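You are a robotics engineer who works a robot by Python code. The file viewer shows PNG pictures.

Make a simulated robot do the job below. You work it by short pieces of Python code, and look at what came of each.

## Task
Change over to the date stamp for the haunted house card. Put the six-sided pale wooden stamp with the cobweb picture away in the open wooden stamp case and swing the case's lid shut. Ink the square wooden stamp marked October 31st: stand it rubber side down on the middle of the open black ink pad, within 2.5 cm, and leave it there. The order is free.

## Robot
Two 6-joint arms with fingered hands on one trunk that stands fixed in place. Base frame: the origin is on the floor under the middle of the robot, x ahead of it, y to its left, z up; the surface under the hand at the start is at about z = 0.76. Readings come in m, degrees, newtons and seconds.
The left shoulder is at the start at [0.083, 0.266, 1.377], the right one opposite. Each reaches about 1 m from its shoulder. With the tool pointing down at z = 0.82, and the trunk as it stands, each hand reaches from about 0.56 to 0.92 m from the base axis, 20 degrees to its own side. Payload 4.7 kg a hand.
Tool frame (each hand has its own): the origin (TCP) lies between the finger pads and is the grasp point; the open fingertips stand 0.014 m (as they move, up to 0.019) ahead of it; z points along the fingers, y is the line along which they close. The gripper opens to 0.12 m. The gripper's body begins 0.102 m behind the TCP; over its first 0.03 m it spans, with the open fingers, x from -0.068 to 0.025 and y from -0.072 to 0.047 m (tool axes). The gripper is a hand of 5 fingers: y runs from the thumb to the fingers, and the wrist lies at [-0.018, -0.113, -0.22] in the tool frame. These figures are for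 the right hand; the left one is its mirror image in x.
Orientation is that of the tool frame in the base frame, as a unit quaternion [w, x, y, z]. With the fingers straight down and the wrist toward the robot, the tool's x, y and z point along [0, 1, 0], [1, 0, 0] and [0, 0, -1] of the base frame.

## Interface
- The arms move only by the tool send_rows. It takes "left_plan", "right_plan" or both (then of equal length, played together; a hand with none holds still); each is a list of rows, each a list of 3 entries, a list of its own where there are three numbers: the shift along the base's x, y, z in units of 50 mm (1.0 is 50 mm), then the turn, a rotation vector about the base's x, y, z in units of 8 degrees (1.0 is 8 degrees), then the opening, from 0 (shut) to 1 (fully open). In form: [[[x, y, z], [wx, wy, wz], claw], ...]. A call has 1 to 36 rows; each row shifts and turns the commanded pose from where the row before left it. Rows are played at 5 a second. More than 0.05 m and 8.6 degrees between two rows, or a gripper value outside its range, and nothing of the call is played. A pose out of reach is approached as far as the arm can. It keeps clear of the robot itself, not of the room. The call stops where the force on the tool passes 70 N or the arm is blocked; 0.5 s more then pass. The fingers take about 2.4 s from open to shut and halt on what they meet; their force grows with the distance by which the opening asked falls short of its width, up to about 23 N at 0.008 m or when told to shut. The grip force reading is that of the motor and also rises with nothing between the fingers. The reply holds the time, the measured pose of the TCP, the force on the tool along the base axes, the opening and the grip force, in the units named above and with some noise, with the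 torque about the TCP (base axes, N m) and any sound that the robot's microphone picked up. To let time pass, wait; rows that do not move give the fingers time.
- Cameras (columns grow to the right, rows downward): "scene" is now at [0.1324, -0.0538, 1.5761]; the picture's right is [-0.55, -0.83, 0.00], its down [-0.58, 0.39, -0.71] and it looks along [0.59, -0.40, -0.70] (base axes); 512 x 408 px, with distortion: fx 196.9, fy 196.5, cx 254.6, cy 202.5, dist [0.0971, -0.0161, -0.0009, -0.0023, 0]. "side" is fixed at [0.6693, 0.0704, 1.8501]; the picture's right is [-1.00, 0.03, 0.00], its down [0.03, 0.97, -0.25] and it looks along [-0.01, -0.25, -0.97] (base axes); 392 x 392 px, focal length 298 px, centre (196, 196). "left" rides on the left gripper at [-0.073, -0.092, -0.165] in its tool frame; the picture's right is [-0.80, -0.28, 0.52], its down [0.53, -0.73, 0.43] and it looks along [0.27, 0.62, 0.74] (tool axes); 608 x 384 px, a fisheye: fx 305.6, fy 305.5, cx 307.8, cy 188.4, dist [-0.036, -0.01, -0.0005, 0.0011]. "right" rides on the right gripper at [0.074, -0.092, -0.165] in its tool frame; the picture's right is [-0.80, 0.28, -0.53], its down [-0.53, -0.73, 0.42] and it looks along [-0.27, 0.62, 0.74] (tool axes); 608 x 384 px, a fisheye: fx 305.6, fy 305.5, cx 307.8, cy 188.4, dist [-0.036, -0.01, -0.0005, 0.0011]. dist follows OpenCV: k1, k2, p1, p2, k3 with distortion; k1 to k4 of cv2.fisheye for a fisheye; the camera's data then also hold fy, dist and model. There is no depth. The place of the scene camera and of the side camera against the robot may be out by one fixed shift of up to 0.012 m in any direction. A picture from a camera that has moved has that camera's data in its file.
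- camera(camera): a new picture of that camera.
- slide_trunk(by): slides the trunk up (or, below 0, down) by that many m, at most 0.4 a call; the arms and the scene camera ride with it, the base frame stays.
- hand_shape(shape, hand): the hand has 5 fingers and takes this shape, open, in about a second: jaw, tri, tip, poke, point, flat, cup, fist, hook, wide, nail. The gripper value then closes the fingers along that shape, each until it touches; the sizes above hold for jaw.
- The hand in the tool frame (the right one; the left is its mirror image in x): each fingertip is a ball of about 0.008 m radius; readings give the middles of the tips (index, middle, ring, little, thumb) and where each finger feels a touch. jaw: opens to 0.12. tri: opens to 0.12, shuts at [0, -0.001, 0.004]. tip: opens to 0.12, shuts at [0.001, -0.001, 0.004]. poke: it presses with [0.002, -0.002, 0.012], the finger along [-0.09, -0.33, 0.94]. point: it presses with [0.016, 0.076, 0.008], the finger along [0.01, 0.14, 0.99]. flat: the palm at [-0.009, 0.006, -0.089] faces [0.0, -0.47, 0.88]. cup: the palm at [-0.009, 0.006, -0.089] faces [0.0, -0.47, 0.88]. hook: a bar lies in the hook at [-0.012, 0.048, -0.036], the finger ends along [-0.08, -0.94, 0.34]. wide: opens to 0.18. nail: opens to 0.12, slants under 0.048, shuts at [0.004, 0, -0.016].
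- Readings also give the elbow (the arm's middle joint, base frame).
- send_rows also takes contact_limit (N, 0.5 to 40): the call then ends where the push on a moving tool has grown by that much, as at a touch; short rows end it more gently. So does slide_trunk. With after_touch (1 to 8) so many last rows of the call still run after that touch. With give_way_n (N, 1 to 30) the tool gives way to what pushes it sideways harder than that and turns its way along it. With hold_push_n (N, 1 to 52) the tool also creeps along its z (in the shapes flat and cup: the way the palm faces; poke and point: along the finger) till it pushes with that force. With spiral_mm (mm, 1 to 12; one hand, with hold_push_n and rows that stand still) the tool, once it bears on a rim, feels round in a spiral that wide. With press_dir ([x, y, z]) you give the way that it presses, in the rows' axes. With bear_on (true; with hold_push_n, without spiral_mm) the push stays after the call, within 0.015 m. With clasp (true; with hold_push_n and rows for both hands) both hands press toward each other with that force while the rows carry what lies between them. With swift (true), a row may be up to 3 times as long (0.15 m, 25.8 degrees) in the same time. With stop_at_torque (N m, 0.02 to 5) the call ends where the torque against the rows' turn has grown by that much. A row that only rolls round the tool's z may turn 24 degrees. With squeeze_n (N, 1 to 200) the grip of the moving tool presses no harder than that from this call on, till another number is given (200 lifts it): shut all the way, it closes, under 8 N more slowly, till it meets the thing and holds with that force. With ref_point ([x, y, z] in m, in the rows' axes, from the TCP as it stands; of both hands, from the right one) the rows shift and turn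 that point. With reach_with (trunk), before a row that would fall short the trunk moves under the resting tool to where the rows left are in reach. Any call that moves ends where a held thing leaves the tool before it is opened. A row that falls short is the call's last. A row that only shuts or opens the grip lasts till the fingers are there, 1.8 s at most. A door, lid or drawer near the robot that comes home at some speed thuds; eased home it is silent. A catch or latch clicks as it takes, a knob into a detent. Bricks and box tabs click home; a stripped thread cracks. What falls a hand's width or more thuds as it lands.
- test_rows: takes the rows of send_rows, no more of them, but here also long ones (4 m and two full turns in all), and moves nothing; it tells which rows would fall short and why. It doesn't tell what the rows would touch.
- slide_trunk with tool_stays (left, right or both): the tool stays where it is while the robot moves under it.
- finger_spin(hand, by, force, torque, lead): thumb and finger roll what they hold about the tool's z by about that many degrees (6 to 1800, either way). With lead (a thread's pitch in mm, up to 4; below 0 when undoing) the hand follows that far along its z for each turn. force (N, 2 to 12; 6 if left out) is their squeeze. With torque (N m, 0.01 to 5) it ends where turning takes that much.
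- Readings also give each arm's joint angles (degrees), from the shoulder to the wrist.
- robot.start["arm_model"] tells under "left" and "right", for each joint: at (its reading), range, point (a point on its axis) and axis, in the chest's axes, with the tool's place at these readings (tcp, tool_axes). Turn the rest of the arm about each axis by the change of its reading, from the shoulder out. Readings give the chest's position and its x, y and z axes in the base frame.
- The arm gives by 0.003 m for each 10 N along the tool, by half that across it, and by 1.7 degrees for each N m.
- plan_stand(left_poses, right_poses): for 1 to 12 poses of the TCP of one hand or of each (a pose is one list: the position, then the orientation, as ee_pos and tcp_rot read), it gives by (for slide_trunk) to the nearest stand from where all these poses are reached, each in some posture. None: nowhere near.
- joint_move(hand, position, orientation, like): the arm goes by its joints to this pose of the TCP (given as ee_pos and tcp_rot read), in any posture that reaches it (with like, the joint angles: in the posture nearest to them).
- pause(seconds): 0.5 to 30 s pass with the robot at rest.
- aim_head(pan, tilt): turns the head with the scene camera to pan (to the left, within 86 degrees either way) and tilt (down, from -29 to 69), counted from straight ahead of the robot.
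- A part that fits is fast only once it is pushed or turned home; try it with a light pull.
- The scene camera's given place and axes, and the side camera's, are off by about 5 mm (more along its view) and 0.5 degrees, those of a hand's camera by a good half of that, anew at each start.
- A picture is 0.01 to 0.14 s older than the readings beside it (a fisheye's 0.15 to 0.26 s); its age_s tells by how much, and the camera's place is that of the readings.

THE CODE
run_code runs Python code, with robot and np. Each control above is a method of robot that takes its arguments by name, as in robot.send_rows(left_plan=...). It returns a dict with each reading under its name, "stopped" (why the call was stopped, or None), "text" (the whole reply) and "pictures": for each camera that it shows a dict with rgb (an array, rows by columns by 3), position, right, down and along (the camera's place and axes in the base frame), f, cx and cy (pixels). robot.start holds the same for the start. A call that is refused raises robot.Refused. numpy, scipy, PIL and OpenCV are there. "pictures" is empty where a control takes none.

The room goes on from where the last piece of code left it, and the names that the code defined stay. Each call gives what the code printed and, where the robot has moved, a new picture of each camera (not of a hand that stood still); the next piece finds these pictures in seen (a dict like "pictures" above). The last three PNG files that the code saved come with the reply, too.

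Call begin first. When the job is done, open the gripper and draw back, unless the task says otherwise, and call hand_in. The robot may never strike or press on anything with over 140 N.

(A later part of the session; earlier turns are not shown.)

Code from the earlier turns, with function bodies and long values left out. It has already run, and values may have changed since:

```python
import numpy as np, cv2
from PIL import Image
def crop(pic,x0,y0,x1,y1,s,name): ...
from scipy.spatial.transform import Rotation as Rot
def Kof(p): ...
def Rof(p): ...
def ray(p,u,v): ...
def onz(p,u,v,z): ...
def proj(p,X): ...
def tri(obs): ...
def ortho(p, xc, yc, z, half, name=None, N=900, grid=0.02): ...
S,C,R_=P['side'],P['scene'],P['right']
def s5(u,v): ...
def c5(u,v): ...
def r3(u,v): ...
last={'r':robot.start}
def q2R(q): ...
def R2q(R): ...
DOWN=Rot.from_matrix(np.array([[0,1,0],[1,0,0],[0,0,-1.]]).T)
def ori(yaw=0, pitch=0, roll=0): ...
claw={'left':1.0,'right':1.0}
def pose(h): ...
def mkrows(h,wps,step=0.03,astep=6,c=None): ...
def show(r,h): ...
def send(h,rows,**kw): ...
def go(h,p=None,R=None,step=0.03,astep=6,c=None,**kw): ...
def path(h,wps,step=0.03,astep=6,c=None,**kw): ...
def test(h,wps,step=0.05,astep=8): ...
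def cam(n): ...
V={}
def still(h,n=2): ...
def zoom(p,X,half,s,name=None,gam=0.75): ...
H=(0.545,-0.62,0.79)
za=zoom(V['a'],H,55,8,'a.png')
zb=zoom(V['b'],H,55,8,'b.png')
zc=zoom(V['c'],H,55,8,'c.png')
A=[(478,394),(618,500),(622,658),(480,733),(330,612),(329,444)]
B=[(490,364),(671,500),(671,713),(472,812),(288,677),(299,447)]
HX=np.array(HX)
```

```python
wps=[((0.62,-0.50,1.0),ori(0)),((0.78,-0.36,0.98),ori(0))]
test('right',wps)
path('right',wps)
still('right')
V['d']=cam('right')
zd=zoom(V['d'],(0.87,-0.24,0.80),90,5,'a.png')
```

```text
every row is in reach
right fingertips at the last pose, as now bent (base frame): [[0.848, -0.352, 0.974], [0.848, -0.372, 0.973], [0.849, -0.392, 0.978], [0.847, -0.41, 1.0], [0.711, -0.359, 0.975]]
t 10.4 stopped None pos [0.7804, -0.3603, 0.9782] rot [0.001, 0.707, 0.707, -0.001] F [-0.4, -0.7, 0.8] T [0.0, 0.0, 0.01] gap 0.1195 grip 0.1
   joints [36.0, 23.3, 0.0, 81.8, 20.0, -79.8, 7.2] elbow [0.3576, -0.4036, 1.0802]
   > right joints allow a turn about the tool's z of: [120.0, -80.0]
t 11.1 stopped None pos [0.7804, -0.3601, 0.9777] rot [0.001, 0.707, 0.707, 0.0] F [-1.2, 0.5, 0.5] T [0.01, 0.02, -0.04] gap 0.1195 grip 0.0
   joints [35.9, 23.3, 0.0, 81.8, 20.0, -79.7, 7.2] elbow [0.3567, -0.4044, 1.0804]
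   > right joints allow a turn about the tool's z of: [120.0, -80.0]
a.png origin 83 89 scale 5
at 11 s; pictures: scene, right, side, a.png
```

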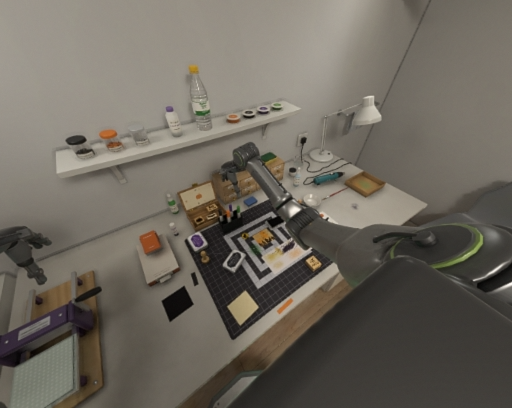

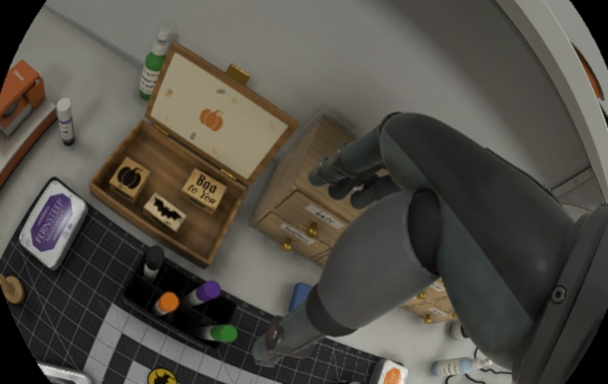

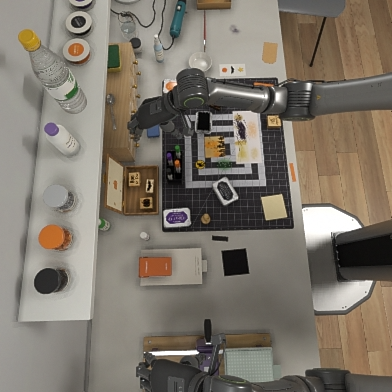

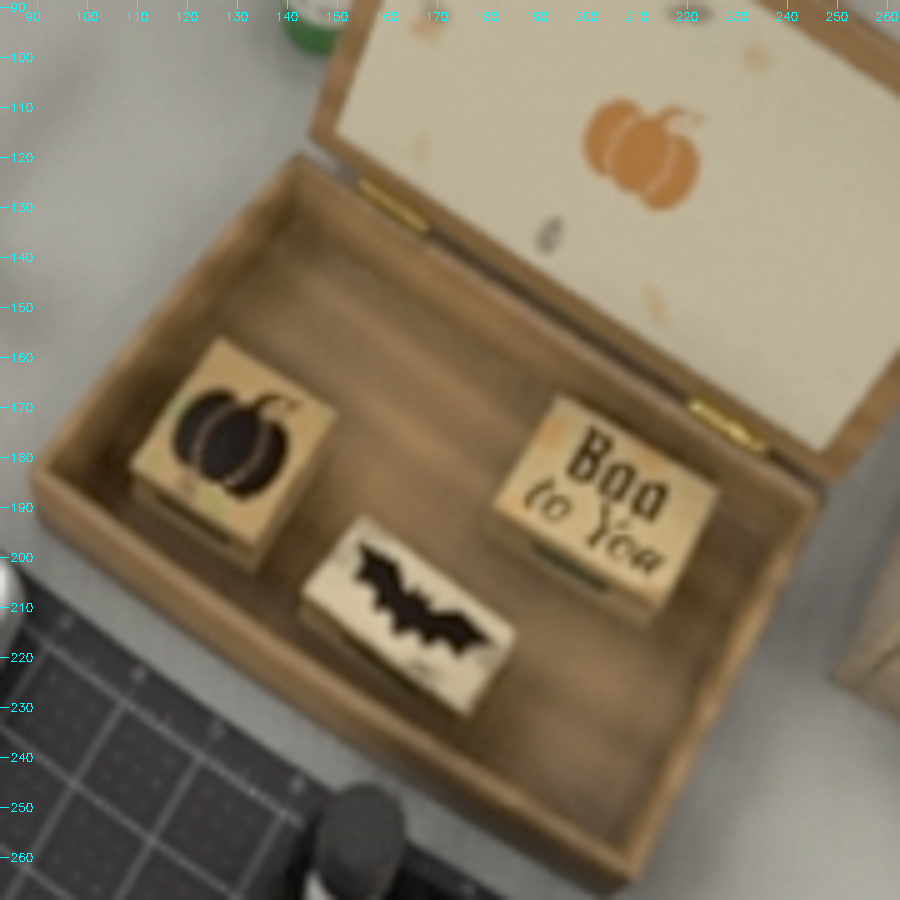

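```python
go('right',(0.82,-0.26,0.96),ori(0))
still('right')
V['e']=cam('right')
go('right',(0.78,-0.17,0.96),ori(0))
still('right')
V['f']=cam('right')
zd=zoom(V['d'],(0.90,-0.24,0.83),125,4,'a.png')
ze=zoom(V['e'],(0.90,-0.24,0.83),125,4,'b.png')
zf=zoom(V['f'],(0.90,-0.24,0.83),125,4,'c.png')
```

```text
t 12.8 stopped None pos [0.8197, -0.2592, 0.9603] rot [0.001, 0.707, 0.707, 0.0] F [-0.1, -0.5, 1.2] T [0.01, -0.04, -0.04] gap 0.1195 grip 0.0
   joints [41.5, 12.4, 0.0, 73.5, 9.0, -76.4, 8.7] elbow [0.3887, -0.3188, 1.0854]
   > right joints allow a turn about the tool's z of: [90.0, -70.0]
t 13.3 stopped None pos [0.8195, -0.2595, 0.9603] rot [0.001, 0.707, 0.707, 0.0] F [0.7, 0.1, 0.2] T [0.0, -0.01, 0.04] gap 0.1195 grip 0.3
   joints [41.5, 12.5, 0.0, 73.5, 9.1, -76.4, 8.7] elbow [0.3887, -0.3188, 1.0854]
   > right joints allow a turn about the tool's z of: [90.0, -70.0]
t 14.7 stopped None pos [0.7784, -0.1707, 0.9597] rot [0.0, 0.708, 0.706, 0.002] F [-0.7, 0.1, -0.4] T [-0.01, -0.03, 0.0] gap 0.1195 grip 0.0
   joints [38.1, 2.2, 0.0, 82.6, -1.4, -82.1, 10.8] elbow [0.3676, -0.2492, 1.056]
   > right joints allow a turn about the tool's z of: [100.0, -100.0]
t 15.2 stopped None pos [0.7783, -0.1706, 0.9598] rot [0.0, 0.707, 0.707, 0.002] F [0.1, 1.1, 0.5] T [-0.01, 0.0, 0.04] gap 0.1195 grip 0.0
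   joints [38.2, 2.2, 0.0, 82.6, -1.3, -82.1, 10.8] elbow [0.3676, -0.2492, 1.056]
   > right joints allow a turn about the tool's z of: [100.0, -100.0]
a.png origin 64 25 scale 4
b.png origin 126 87 scale 4
c.png origin 198 99 scale 4
at 15 s; pictures: scene, right, side, a.png, b.png, c.png
```

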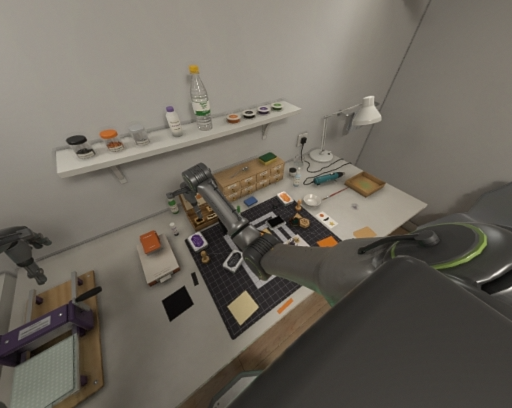

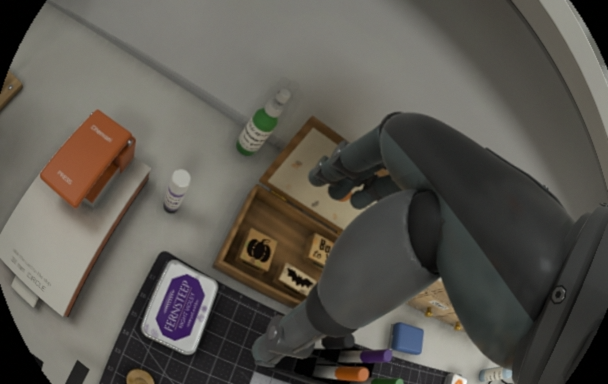

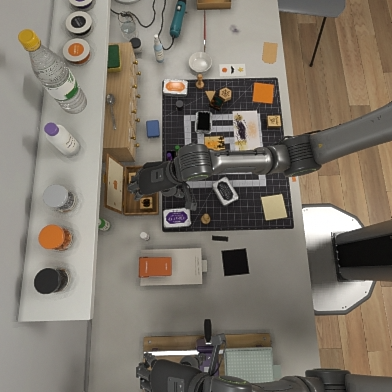

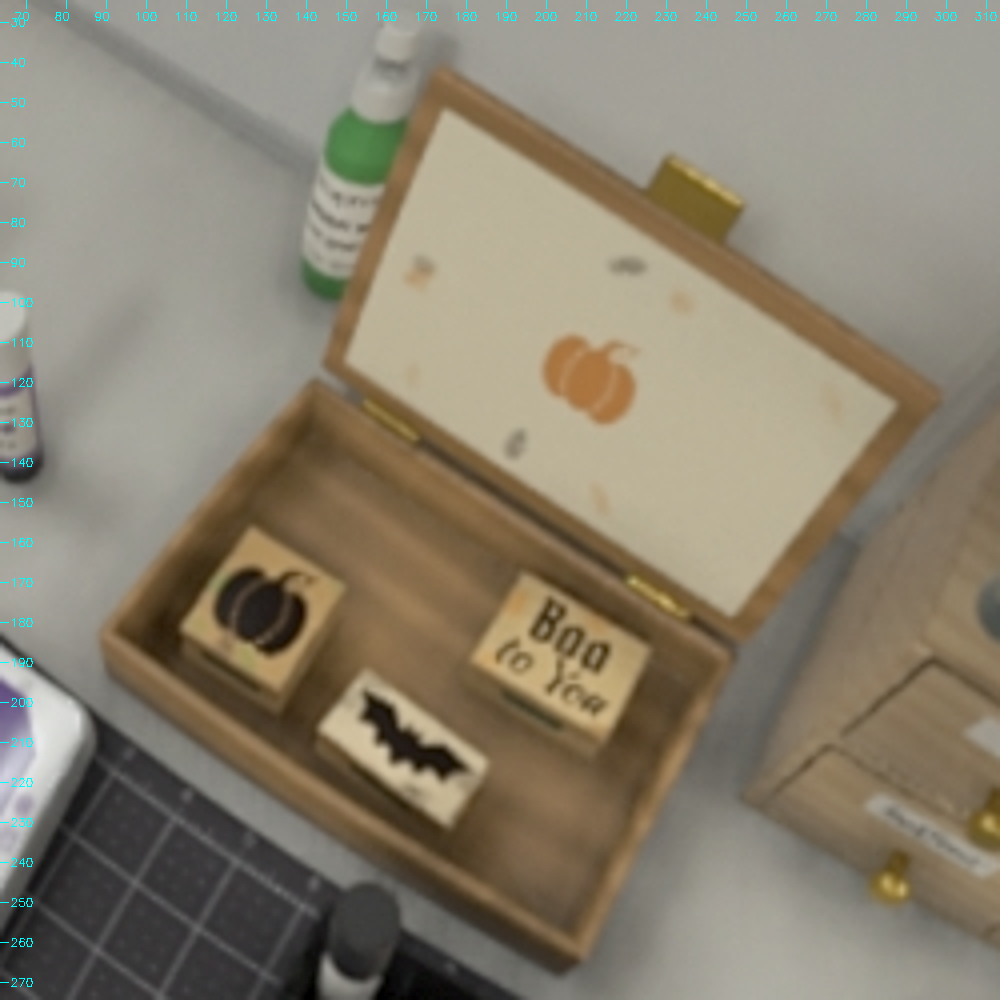

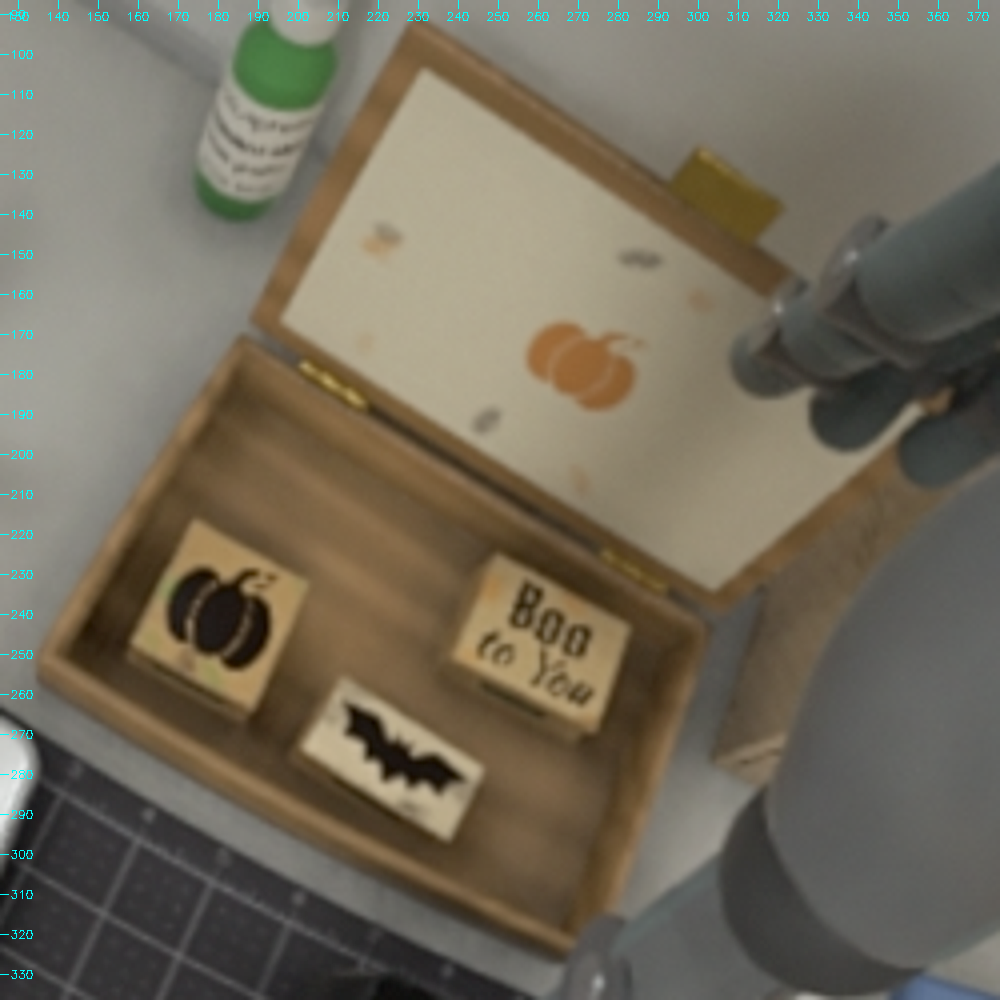

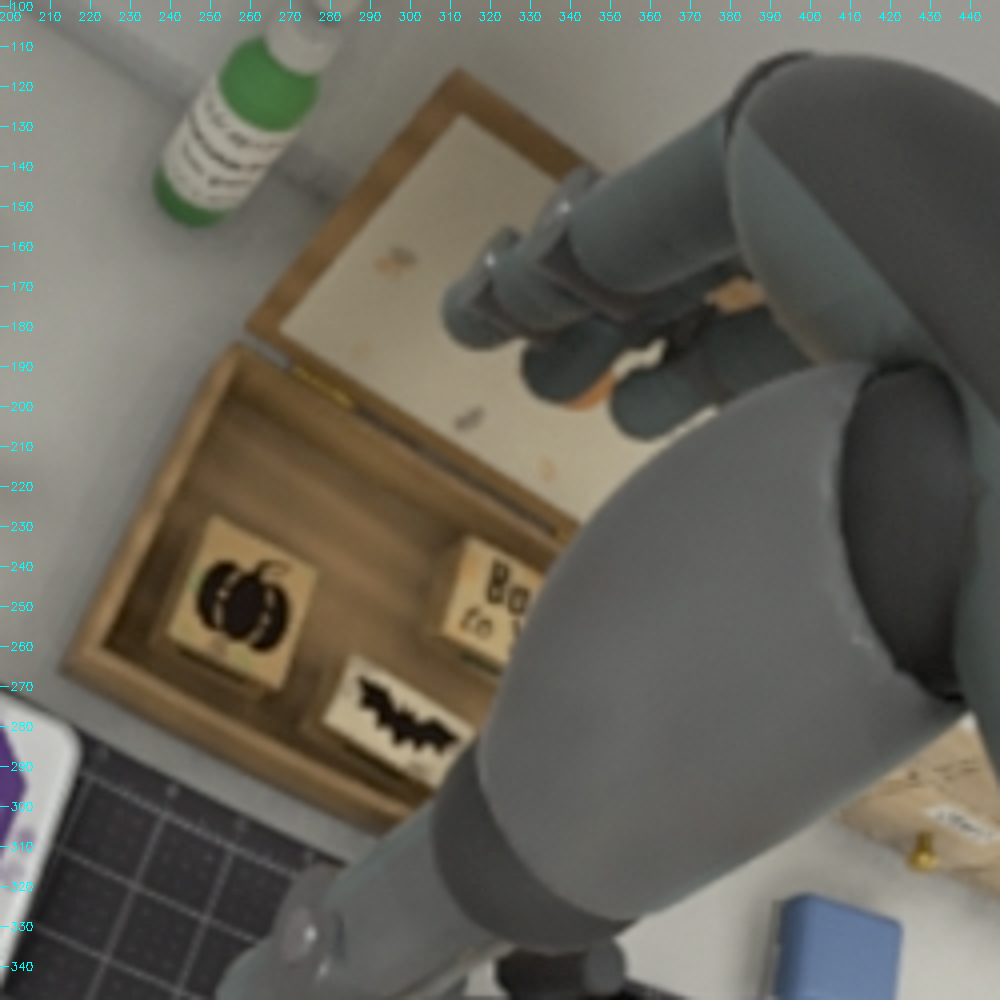

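```python
pts={
'lid liner TL':[(444,107),(422,67),(462,114)],
'lid liner BL':[(344,361),(281,318),(280,330)],
'lid liner BR':[(733,616),(713,589),None],
'lid outer TL':[(438,70),(412,26),(456,70)],
'lid outer BL':[(324,364),(250,320),(245,326)],
'tab L':[(671,156),(700,147),None],
'tab R':[(745,207),(783,208),None],
'rim BL out':[(314,379),(243,334),(233,343)],
'rim FL in':[(118,634),(66,655),(101,646)],
'rim FR in':[(578,938),(569,932),None],
'rim BR out':[(735,650),(709,623),None],
'pump BL':[(253,526),(196,517),(215,517)],
'pump BR':[(346,587),(308,581),(319,567)],
'pump FR':[(282,688),(250,708),(281,688)],
'pump FL':[(181,629),(129,644),(168,636)],
'boo BL':[(524,572),(496,554),(467,536)],
'boo FL':[(471,658),(452,655),(441,630)],
'boo FR':[(603,737),(595,731),None],
'boo BR':[(653,649),(630,629),None],
'bat BL':[(365,668),(343,677),(352,656)],
'bat FL':[(318,730),(300,747),(324,719)],
'bat BR':[(490,764),(485,769),None],
'bat FR':[(450,829),(448,843),None],
'hinge L':[(390,418),(334,385),(322,386)],
'hinge R':[(658,597),(635,570),None],
}
G={}
for k,v in pts.items():
    X,e=tri([z(*p) for z,p in zip((zd,ze,zf),v) if p]); G[k]=X; print(k,X,e)
ortho(V['e'],0.87,-0.235,0.788,0.11,'a.png',grid=0.01,N=1100)
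```

```text
lid liner TL [ 0.954  -0.1565  0.903 ] [0.0004, 0.0009, 0.0006]
lid liner BL [ 0.9312 -0.1567  0.8005] [0.0005, 0.0008, 0.0005]
lid liner BR [ 0.9336 -0.3236  0.7975] [0.0005, 0.0005]
lid outer TL [ 0.9588 -0.1478  0.9099] [0.0004, 0.0017, 0.0015]
lid outer BL [ 0.9324 -0.1474  0.7893] [0.0007, 0.0014, 0.0008]
tab L [ 0.9647 -0.2272  0.9239] [0.0003, 0.0003]
tab R [ 0.9634 -0.2541  0.9243] [0.0002, 0.0002]
rim BL out [ 0.9282 -0.1473  0.7846] [0.0003, 0.0002, 0.0001]
rim FL in [ 0.8084 -0.1533  0.7844] [0.0003, 0.0011, 0.001]
rim FR in [ 0.8145 -0.3308  0.7648] [0.0018, 0.0018]
rim BR out [ 0.928  -0.3309  0.7876] [0.0012, 0.0012]
pump BL [ 0.8661 -0.1672  0.7856] [0.0007, 0.001, 0.0004]
pump BR [ 0.8691 -0.2061  0.7839] [0.0007, 0.0014, 0.0015]
pump FR [ 0.8251 -0.2088  0.7855] [0.0013, 0.002, 0.0007]
pump FL [ 0.8218 -0.1694  0.7855] [0.0009, 0.0016, 0.0008]
boo BL [ 0.9112 -0.2539  0.7837] [0.0004, 0.0012, 0.0008]
boo FL [ 0.8722 -0.2552  0.7842] [0.0004, 0.001, 0.0007]
boo FR [ 0.8714 -0.3059  0.7883] [0.0008, 0.0008]
boo BR [ 0.9119 -0.3059  0.7848] [0.0011, 0.0011]
bat BL [ 0.8477 -0.228   0.7845] [0.0006, 0.0009, 0.0003]
bat FL [ 0.8222 -0.2262  0.7845] [0.0006, 0.0012, 0.0014]
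bat BR [ 0.8439 -0.2789  0.7842] [0.0006, 0.0006]
bat FR [ 0.8186 -0.2781  0.7814] [0.0011, 0.0011]
hinge L [ 0.9295 -0.1814  0.7887] [0.0007, 0.0012, 0.0006]
hinge R [ 0.9291 -0.2981  0.7892] [0.0003, 0.0003]
at 15 s; pictures: a.png
```

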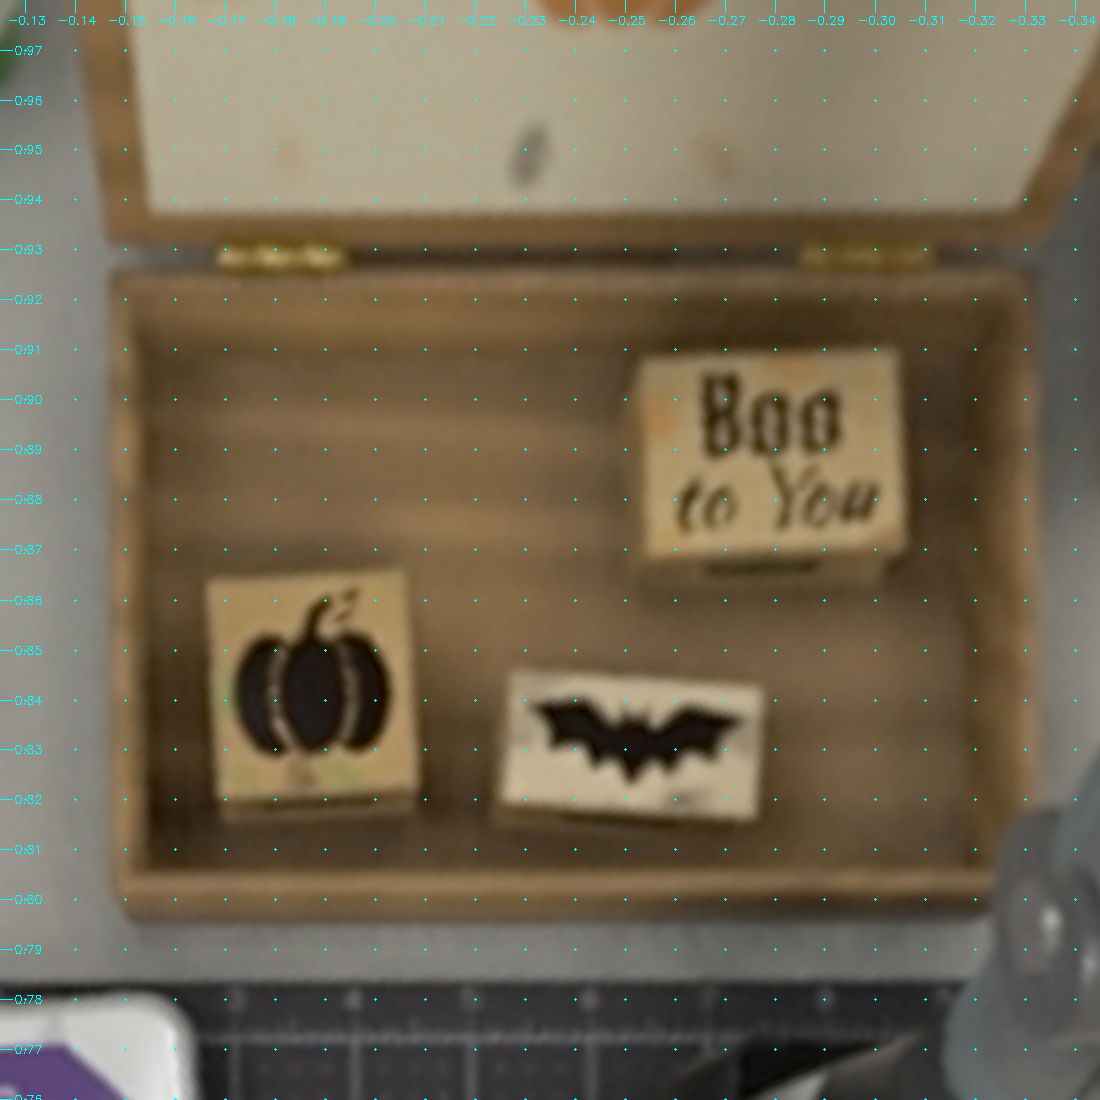

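```python
path('right',[((0.70,-0.2,1.0),ori(0)),((0.60,-0.25,1.0),ori(-30))])
for sh in ('tri','tip','nail'):
    r=robot.hand_shape(shape=sh,hand='right'); last['r']=r; claw['right']=1.0
    print(sh,'open',r['right_fingertips'])
    r=send('right',[[[0,0,0],[0,0,0],0.42]]*2)
    print(sh,'0.42',r['right_fingertips'])
    V[sh]=cam('right'); V[sh+'_s']=cam('scene')
Image.fromarray(np.vstack([V[s]['rgb'] for s in ('tri','tip','nail')])).save('a.png')
zoom(V['tip_s'],(0.6,-0.25,1.08),60,8,'b.png')
```

```text
t 17.6 stopped None pos [0.6005, -0.2473, 1.001] rot [-0.002, 0.865, 0.501, 0.002] F [-0.2, 0.5, 0.8] T [0.0, -0.01, -0.02] gap 0.1195 grip 0.1
   joints [22.3, -2.9, 0.0, 120.2, -23.8, -108.4, 22.8] elbow [0.2611, -0.235, 0.9903]
   > right joints allow a turn about the tool's z of: [30.0, -130.0]
tri open [[0.0097, 0.0682, 0.0035], [-0.0099, 0.0682, 0.0045], [-0.0304, -0.009, -0.0582], [-0.0441, -0.0111, -0.0668], [0.0, -0.0685, 0.0018]]
t 20.6 stopped None pos [0.6004, -0.2469, 1.0014] rot [-0.001, 0.865, 0.501, 0.001] F [-0.2, -0.7, -0.6] T [0.02, -0.03, -0.04] gap 0.0498 grip 0.1
   joints [22.4, -3.0, 0.0, 120.2, -24.0, -108.6, 22.6] elbow [0.2622, -0.2297, 0.9896]
   > right joints allow a turn about the tool's z of: [30.0, -130.0]
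tri 0.42 [[0.0103, 0.0332, 0.0046], [-0.0096, 0.034, 0.0046], [-0.0299, -0.0094, -0.0663], [-0.0433, -0.0087, -0.0744], [0.0001, -0.0347, 0.0039]]
tip open [[-0.0002, 0.0672, 0.0036], [-0.0115, -0.0052, -0.0501], [-0.0299, -0.0094, -0.0663], [-0.0434, -0.0085, -0.0725], [0.0006, -0.0678, 0.0025]]
t 23.6 stopped None pos [0.6004, -0.2469, 1.0014] rot [-0.001, 0.865, 0.501, 0.001] F [-0.1, 0.0, 0.4] T [0.02, -0.02, 0.02] gap 0.0486 grip 0.0
   joints [22.4, -3.0, 0.0, 120.2, -24.0, -108.6, 22.6] elbow [0.2622, -0.2297, 0.9896]
   > right joints allow a turn about the tool's z of: [30.0, -130.0]
tip 0.42 [[-0.0002, 0.0327, 0.0046], [-0.0108, -0.0034, -0.0556], [-0.0299, -0.0094, -0.0663], [-0.0425, -0.0093, -0.074], [-0.0002, -0.0343, 0.004]]
nail open [[0.0001, 0.066, 0.0049], [-0.0108, -0.0034, -0.0556], [-0.0299, -0.0094, -0.0663], [-0.0439, -0.0094, -0.0734], [-0.0004, -0.0681, 0.0034]]
t 26.4 stopped None pos [0.6004, -0.2469, 1.0014] rot [-0.001, 0.865, 0.501, 0.001] F [0.0, 0.7, -0.2] T [-0.01, 0.0, 0.01] gap 0.051 grip 0.0
   joints [22.4, -3.0, 0.0, 120.2, -24.0, -108.6, 22.6] elbow [0.2622, -0.2297, 0.9896]
   > right joints allow a turn about the tool's z of: [30.0, -130.0]
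nail 0.42 [[0.0013, 0.0334, -0.0123], [-0.0108, -0.0034, -0.0556], [-0.0299, -0.0094, -0.0663], [-0.0439, -0.0094, -0.0734], [0.0022, -0.0338, -0.0149]]
b.png origin 168 144 scale 8
at 26 s; pictures: scene, right, side, a.png, b.png
```

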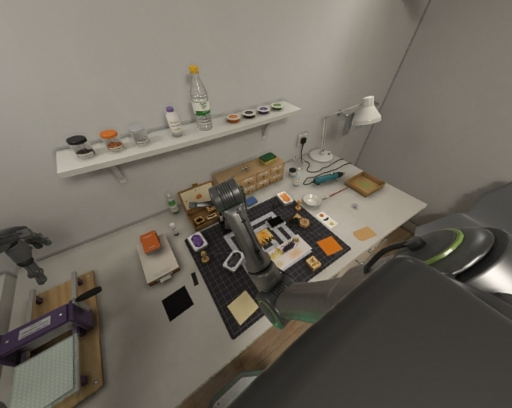

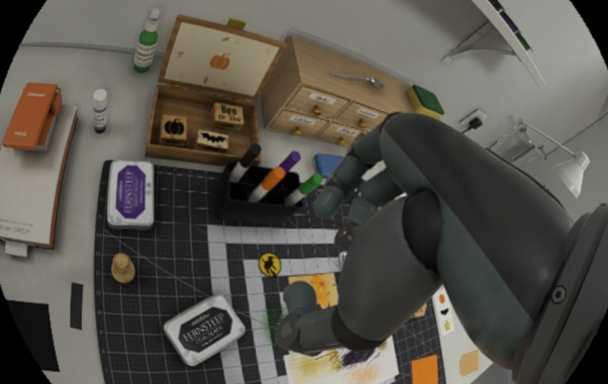

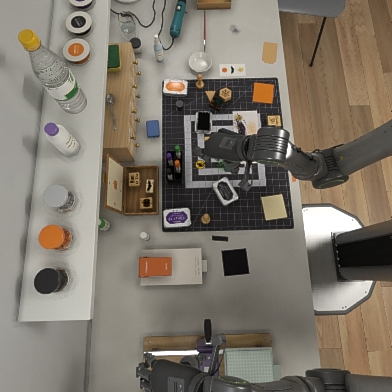

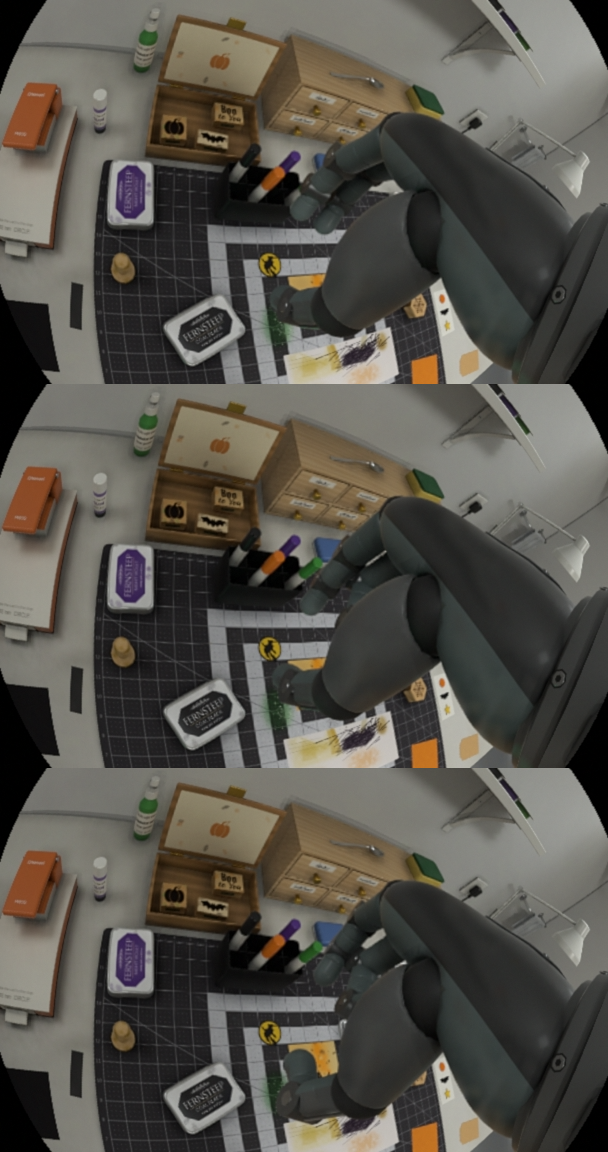

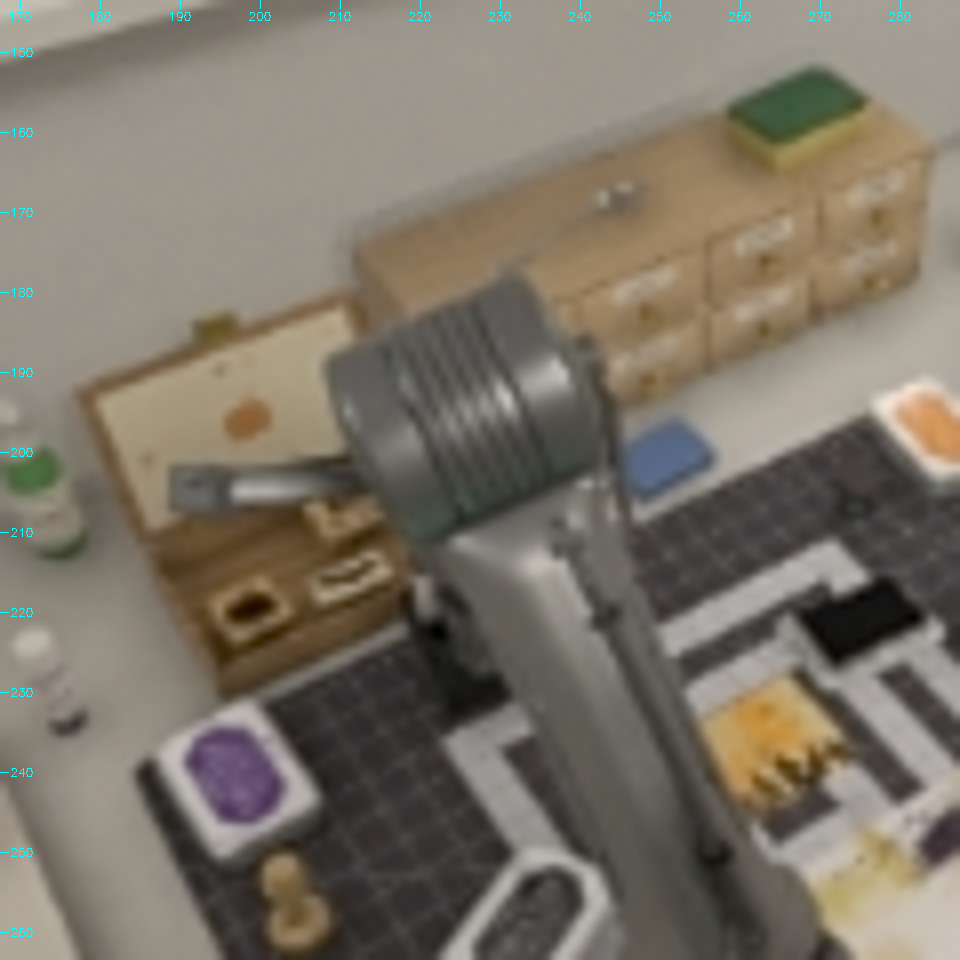

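```python
def segd(p,a,b):
    t=np.clip(np.dot(p-a,b-a)/np.dot(b-a,b-a),0,1); return np.linalg.norm(p-a-t*(b-a))
def sat(P1,P2):
    best=-9
    for Pn in (P1,P2):
        for i in range(len(Pn)):
            e=Pn[(i+1)%len(Pn)]-Pn[i]; n=np.array([e[1],-e[0]])/np.linalg.norm(e)
            a=P1@n;b=P2@n; best=max(best,a.min()-b.max(),b.min()-a.max())
    return best
obs=[np.array([G[k+' '+c][:2] for c in ('BL','BR','FR','FL')]) for k in ('pump','boo','bat')]
def margins(cx,cy,th):
    c=np.array([cx,cy]); a=np.radians(th+30+60*np.arange(6)); Hh=c+0.0277*np.stack([np.cos(a),np.sin(a)],1)
    m=min([sat(Hh,o) for o in obs]+[0.923-Hh[:,0].max(),-0.153-Hh[:,1].max()])
    u=np.array([np.cos(np.radians(th)),np.sin(np.radians(th))]); mf=9
    for s in (1,-1):
        f=c+s*u*0.034
        mf=min([mf,0.923-f[0]-0.0085,-0.153-f[1]-0.0085]+[segd(f,o[i],o[(i+1)%4])-0.0085 for o in obs for i in range(4)])
    return m,mf
for th in range(-110,-25,5):
    best=max(((min(margins(cx,cy,th)),cx,cy) for cx in np.arange(0.886,0.900,0.001) for cy in np.arange(-0.23,-0.185,0.002)))
    print(th,np.round(best,4),np.round(margins(best[1],best[2],th),4))
for yaw in (-60,-75,-90):
    print(yaw,robot.plan_stand(right_poses=[[0.895,-0.205,0.785]+R2q(ori(yaw)),[0.88,-0.205,0.86]+R2q(ori(yaw))])['text'])
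test('right',[((0.80,-0.205,1.0),ori(-45)),((0.87,-0.205,0.92),ori(-60)),((0.895,-0.205,0.785),ori(-60))])
```

```text
-110 [ 0.0014  0.895  -0.196 ] [0.0014 0.0026]
-105 [ 0.0005  0.895  -0.196 ] [0.0005 0.0017]
-100 [-0.0002  0.895  -0.196 ] [-0.0002  0.001 ]
-95 [ 0.0001  0.895  -0.212 ] [0.0004 0.0001]
-90 [ 0.0003  0.895  -0.21  ] [0.0003 0.0019]
-85 [ 0.0004  0.895  -0.21  ] [0.0004 0.0019]
-80 [ 0.0007  0.895  -0.208 ] [0.0007 0.0042]
-75 [ 0.0012  0.895  -0.208 ] [0.0012 0.0048]
-70 [ 0.002  0.895 -0.21 ] [0.002  0.0036]
-65 [ 0.0023  0.895  -0.212 ] [0.0023 0.0026]
-60 [ 0.0019  0.895  -0.194 ] [0.0019 0.0025]
-55 [ 0.0006  0.894  -0.19  ] [0.002  0.0006]
-50 [-0.0012  0.893  -0.188 ] [ 0.     -0.0012]
-45 [-0.002  0.886 -0.222] [-0.0008 -0.002 ]
-40 [-0.0014  0.887  -0.22  ] [-0.0014 -0.001 ]
-35 [-0.0017  0.888  -0.218 ] [-0.0017 -0.0014]
-30 [-0.0023  0.887  -0.23  ] [ 0.0002 -0.0023]
-60 by: None
-75 by: None
-90 by: None
right hand would fall short: row 8, 9, 10, 11 (row 8: the arm is stretched; short by 0.007 m and 1.0 degrees; the last pose is in reach with the trunk moved by -0.3 m; with reach_with the robot looks for a place from which the rows are in reach)
right fingertips at the last pose, as now bent (base frame): [[0.913, -0.235, 0.797], [0.885, -0.209, 0.84], [0.866, -0.214, 0.85], [0.854, -0.221, 0.857], [0.88, -0.177, 0.799]]
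at 26 s; pictures: scene, side
```

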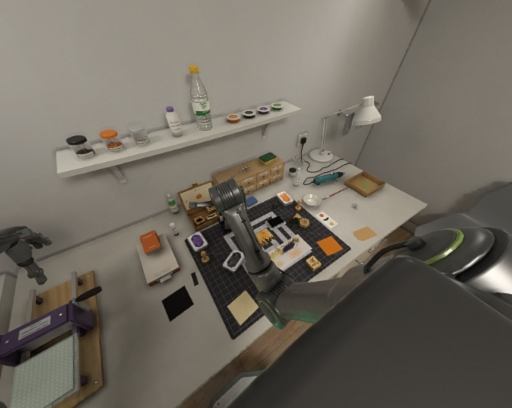

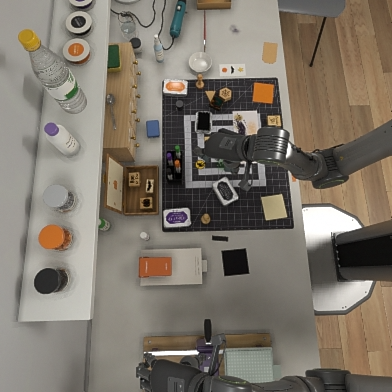

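```python
from scipy.optimize import least_squares
AM=robot.start['arm_model']
def fk(h,q,dz=0.0):
    m=AM[h]; R=np.eye(3); t=np.zeros(3); pts=[]
    for i in range(7):
        a=np.array(m['axis'][i]); p=np.array(m['point'][i]); pts.append(R@p+t)
        if np.linalg.norm(a)<.5: continue
        Ri=Rot.from_rotvec(a/np.linalg.norm(a)*np.radians(q[i]-m['at'][i])).as_matrix()
        t=t+R@(p-Ri@p); R=R@Ri
    cp=np.array(robot.start['chest position'])+[0,0,dz]; CA=np.array(robot.start['chest axes']).T
    tcp=cp+CA@(R@np.array(m['tcp'])+t); Rt=CA@R@np.array(m['tool_axes']).T
    return tcp,Rot.from_matrix(Rt),np.array([cp+CA@p for p in pts])
r=last['r']; print(fk('right',r['right_joint angles'])[0],r['right_ee_pos'],r['chest position'])
def ik(h,p,R,dz=0,q0=None):
    m=AM[h]; idx=[0,1,3,4,5,6]; lo=np.array([m['range'][i][0] for i in idx])+1; hi=np.array([m['range'][i][1] for i in idx])-1
    q0=np.array(q0 if q0 is not None else [38,5,0,70,0,-80,10],float)
    def full(x): return np.array([x[0],x[1],0,x[2],x[3],x[4],x[5]])
    def f(x):
        t,Rt,_=fk(h,full(x),dz); return np.r_[(t-p),0.2*(Rt*R.inv()).as_rotvec()]
    s=least_squares(f,np.clip(q0[idx],lo+.1,hi-.1),bounds=(lo,hi))
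    return full(s.x),np.linalg.norm(s.fun)
def oriT(yaw,lean,pitch=0):
    # lean>0: rotate about tool y so that the wrist moves toward tool -x
    return ori(yaw,pitch)*Rot.from_euler('y',lean,degrees=True)
print(oriT(-60,20).apply([0,0,-1]))
for yaw in (-60,-70):
  for lean in (0,15,30):
    for dz in (0,-0.1,-0.2,-0.3):
        q,e=ik('right',np.array([0.895,-0.205,0.785]),oriT(yaw,lean),dz)
        _,_,pp=fk('right',q,dz)
        print(yaw,lean,dz,np.round(q),round(e,4),'elbow',pp[3],'wrist',pp[5])
```

```text
[ 0.5951 -0.2476  1.0045] [0.6004, -0.2469, 1.0014] [0.0057, 0.001, 1.3721]
[-0.2962 -0.171   0.9397]
-60 0 0 [ 60.   0.   0.  10. -33. -49.  93.] 0.0619 elbow [ 0.4584 -0.1975  1.1786] wrist [ 0.7409 -0.1478  1.0202]
-60 0 -0.1 [ 67.   1.   0.  10. -28. -60.  87.] 0.03 elbow [ 0.4812 -0.1877  1.13  ] wrist [ 0.7804 -0.131   1.0089]
-60 0 -0.2 [ 75.   3.   0.  10. -24. -71.  81.] 0.0086 elbow [ 0.4984 -0.181   1.0858] wrist [ 0.8101 -0.1198  1.0054]
-60 0 -0.3 [ 77.   4.   0.  23. -22. -86.  74.] 0.0 elbow [ 0.5036 -0.1896  1.0011] wrist [ 0.8228 -0.1157  1.0053]
-60 15 0 [ 58.   1.   0.  10. -35. -41. 102.] 0.0347 elbow [ 0.453  -0.2052  1.1672] wrist [ 0.7317 -0.1611  1.0006]
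-60 15 -0.1 [ 62.   2.   0.  18. -27. -57.  92.] 0.0 elbow [ 0.4682 -0.2017  1.0958] wrist [ 0.774  -0.1439  0.9932]
-60 15 -0.2 [ 58.   3.   0.  45. -23. -77.  80.] 0.0 elbow [ 0.4557 -0.2179  0.9687] wrist [ 0.774  -0.1439  0.9932]
-60 15 -0.3 [ 62.   5.   0.  54. -20. -89.  75.] 0.0 elbow [ 0.4713 -0.2235  0.8962] wrist [ 0.774  -0.1439  0.9932]
-60 30 0 [ 55.   1.   0.  10. -42. -31. 116.] 0.0136 elbow [ 0.4436 -0.2135  1.1502] wrist [ 0.7154 -0.1755  0.9712]
-60 30 -0.1 [ 47.   2.   0.  45. -26. -55.  92.] 0.0 elbow [ 0.4095 -0.2302  1.0024] wrist [ 0.7295 -0.1696  0.9669]
-60 30 -0.2 [ 48.   3.   0.  61. -22. -70.  84.] 0.0 elbow [ 0.4144 -0.2371  0.9075] wrist [ 0.7295 -0.1696  0.9669]
-60 30 -0.3 [ 53.   5.   0.  69. -18. -82.  80.] 0.0 elbow [ 0.4376 -0.2429  0.8372] wrist [ 0.7295 -0.1696  0.9669]
-70 0 0 [ 60.   0.   0.  10. -32. -54. 100.] 0.0721 elbow [ 0.4593 -0.1944  1.1813] wrist [ 0.7424 -0.1423  1.0247]
-70 0 -0.1 [ 68.   1.   0.  10. -28. -65.  95.] 0.0411 elbow [ 0.4814 -0.1846  1.1318] wrist [ 0.7806 -0.1256  1.012 ]
-70 0 -0.2 [ 75.   2.   0.  10. -25. -75.  90.] 0.0203 elbow [ 0.4979 -0.1778  1.0865] wrist [ 0.8093 -0.1142  1.0066]
-70 0 -0.3 [ 83.   4.   0.  10. -22. -83.  86.] 0.0085 elbow [ 0.5078 -0.174   1.0435] wrist [ 0.8265 -0.1081  1.005 ]
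-70 15 0 [ 58.   0.   0.  10. -36. -46. 111.] 0.0443 elbow [ 0.4531 -0.1981  1.1693] wrist [ 0.7317 -0.1486  1.0041]
-70 15 -0.1 [ 66.   1.   0.  10. -31. -58. 105.] 0.0093 elbow [ 0.4775 -0.1867  1.1214] wrist [ 0.7739 -0.1291  0.994 ]
-70 15 -0.2 [ 62.   2.   0.  36. -27. -79.  92.] 0.0 elbow [ 0.4682 -0.2019  0.9957] wrist [ 0.7864 -0.1238  0.9932]
-70 15 -0.3 [ 65.   3.   0.  47. -24. -91.  85.] 0.0 elbow [ 0.4791 -0.2083  0.9169] wrist [ 0.7864 -0.1238  0.9932]
-70 30 0 [ 56.  -0.   0.  10. -46. -38. 126.] 0.0226 elbow [ 0.443  -0.2016  1.1522] wrist [ 0.7144 -0.1546  0.9746]
-70 30 -0.1 [ 51.  -0.   0.  38. -34. -59. 106.] 0.0 elbow [ 0.4227 -0.2109  1.0215] wrist [ 0.7382 -0.1414  0.9669]
-70 30 -0.2 [ 50.   1.   0.  56. -29. -74.  95.] 0.0 elbow [ 0.4229 -0.2178  0.9206] wrist [ 0.7382 -0.1414  0.9669]
-70 30 -0.3 [ 55.   2.   0.  65. -26. -86.  89.] 0.0 elbow [ 0.4436 -0.2224  0.8485] wrist [ 0.7382 -0.1414  0.9669]
at 26 s; pictures: none, as the robot has not moved
```

```python
print(ik('left',np.array([0.74,0.22,1.03]),ori(-20,20),-0.15,[35,14,0,99,11,-96,11]))
for p in ((0.5325,-0.632,0.78),(0.5325,-0.632,0.92),(0.70,-0.42,1.0),(0.80,-0.2,0.98),(0.88,-0.2,0.86)):
    q,e=ik('right',np.array(p),oriT(-66,15),-0.15); print(p,np.round(q),round(e,4),fk('right',q,-0.15)[2][3])
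test('left',[((0.74,0.22,1.03),ori(-20,20))])
test('right',[((0.56,-0.50,0.98),oriT(-45,10)),((0.5325,-0.632,0.92),oriT(-66,15))])
```

```text
(array([ 40.2106,  20.9107,   0.    , 109.6742,  29.2667, -88.3528,
         5.0492]), np.float64(5.889126247274516e-15))
(0.5325, -0.632, 0.78) [ -1.  52.   0. 106.  19. -78.  84.] 0.0 [ 0.095  -0.6014  0.9584]
(0.5325, -0.632, 0.92) [  2.  70.   0. 115.  35. -87.  93.] 0.0 [ 0.1132 -0.6664  1.0777]
(0.7, -0.42, 1.0) [  38.   30.    0.  108.    1. -114.   70.] 0.0205 [ 0.3631 -0.4449  0.959 ]
(0.8, -0.2, 0.98) [  54.    1.    0.   82.  -29. -110.   70.] 0.0 [ 0.4376 -0.211   0.9918]
(0.88, -0.2, 0.86) [ 58.   1.   0.  50. -26. -85.  84.] 0.0 [ 0.4532 -0.2091  1.0164]
every row is in reach
left fingertips at the last pose, as now bent (base frame): [[0.798, 0.192, 1.052], [0.805, 0.21, 1.051], [0.811, 0.229, 1.056], [0.808, 0.25, 1.076], [0.679, 0.242, 1.006]]
every row is in reach
right fingertips at the last pose, as now bent (base frame): [[0.545, -0.666, 0.931], [0.509, -0.641, 0.97], [0.488, -0.645, 0.975], [0.475, -0.651, 0.978], [0.517, -0.605, 0.933]]
at 26 s; pictures: scene, side
```

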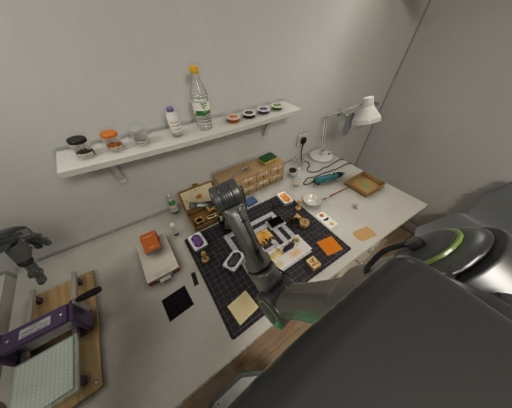

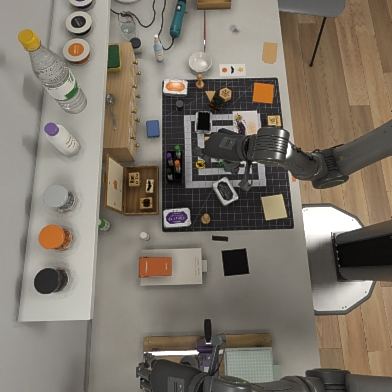

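```python
go('left',(0.74,0.22,1.03),ori(-20,20))
r=robot.hand_shape(shape='tip',hand='right'); last['r']=r; claw['right']=0.62
path('right',[((0.56,-0.50,0.98),oriT(-45,10)),((0.5325,-0.632,0.92),oriT(-66,15))])
still('right',3)
V['g']=cam('right')
go('right',(0.5325,-0.632,0.84),oriT(-66,15),step=0.02)
still('right',3)
V['h']=cam('right')
def mark(p,Xs,X0,half,s,name,col=(255,0,0)):
    z=zoom(p,X0,half,s,name); _,x0,y0=z(0,0)
    im=np.array(Image.open(name))
    for u,v in proj(p,Xs): cv2.circle(im,(int((u-x0)*s),int((v-y0)*s)),3,col,-1)
    Image.fromarray(im).save(name); return z
def tips(h='right'):
    p,R=pose(h); return p+R.apply(np.array(last['r'][h+'_fingertips']))
zg=mark(V['g'],HX,HX.mean(0),70,6,'a.png')
zh=mark(V['h'],np.vstack([HX,tips()]),HX.mean(0),90,5,'b.png')
```

```text
t 28.0 stopped None pos [0.7413, 0.2231, 1.0312] rot [0.143, 0.806, 0.565, 0.099] F [-0.8, -0.3, 0.8] T [0.0, -0.03, 0.0] gap 0.1198 grip 0.0
   joints [27.1, 14.4, 0.0, 103.7, 24.7, -71.8, -5.3] elbow [0.3053, 0.3557, 1.0196]
   > left joints allow a turn about the tool's z of: [110.0, -110.0]
t 32.8 stopped None pos [0.5328, -0.6343, 0.9196] rot [-0.029, 0.97, 0.204, 0.125] F [0.3, -0.6, -0.6] T [-0.02, -0.02, 0.01] gap 0.0752 grip 0.1
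   joints [-1.5, 51.2, 0.0, 105.1, 18.3, -77.4, 84.0] elbow [0.0929, -0.5996, 1.1011]
   > right joints allow a turn about the tool's z of: [60.0, -60.0]
t 33.5 stopped None pos [0.5337, -0.6344, 0.919] rot [-0.029, 0.97, 0.204, 0.125] F [-0.6, -0.5, -0.3] T [0.0, -0.01, -0.03] gap 0.0752 grip 0.0
   joints [-1.4, 51.1, 0.0, 105.1, 18.3, -77.6, 83.9] elbow [0.0929, -0.5996, 1.1011]
   > right joints allow a turn about the tool's z of: [60.0, -60.0]
t 34.9 stopped None pos [0.5331, -0.6303, 0.8386] rot [-0.027, 0.97, 0.206, 0.129] F [0.3, -0.4, 0.6] T [-0.01, 0.0, 0.0] gap 0.0752 grip 0.0
   joints [-2.1, 42.5, 0.0, 96.4, 10.5, -68.4, 80.4] elbow [0.0885, -0.5559, 1.0599]
   > right joints allow a turn about the tool's z of: [120.0, -50.0]
t 35.5 stopped None pos [0.5332, -0.6303, 0.8387] rot [-0.026, 0.97, 0.205, 0.129] F [-0.6, 0.6, -0.1] T [0.03, 0.02, 0.01] gap 0.0752 grip 0.1
   joints [-2.1, 42.5, 0.0, 96.4, 10.4, -68.4, 80.4] elbow [0.0885, -0.5559, 1.0599]
   > right joints allow a turn about the tool's z of: [120.0, -50.0]
a.png origin 196 230 scale 6
b.png origin 197 187 scale 5
at 36 s; pictures: scene, right, left, side, a.png, b.png
```

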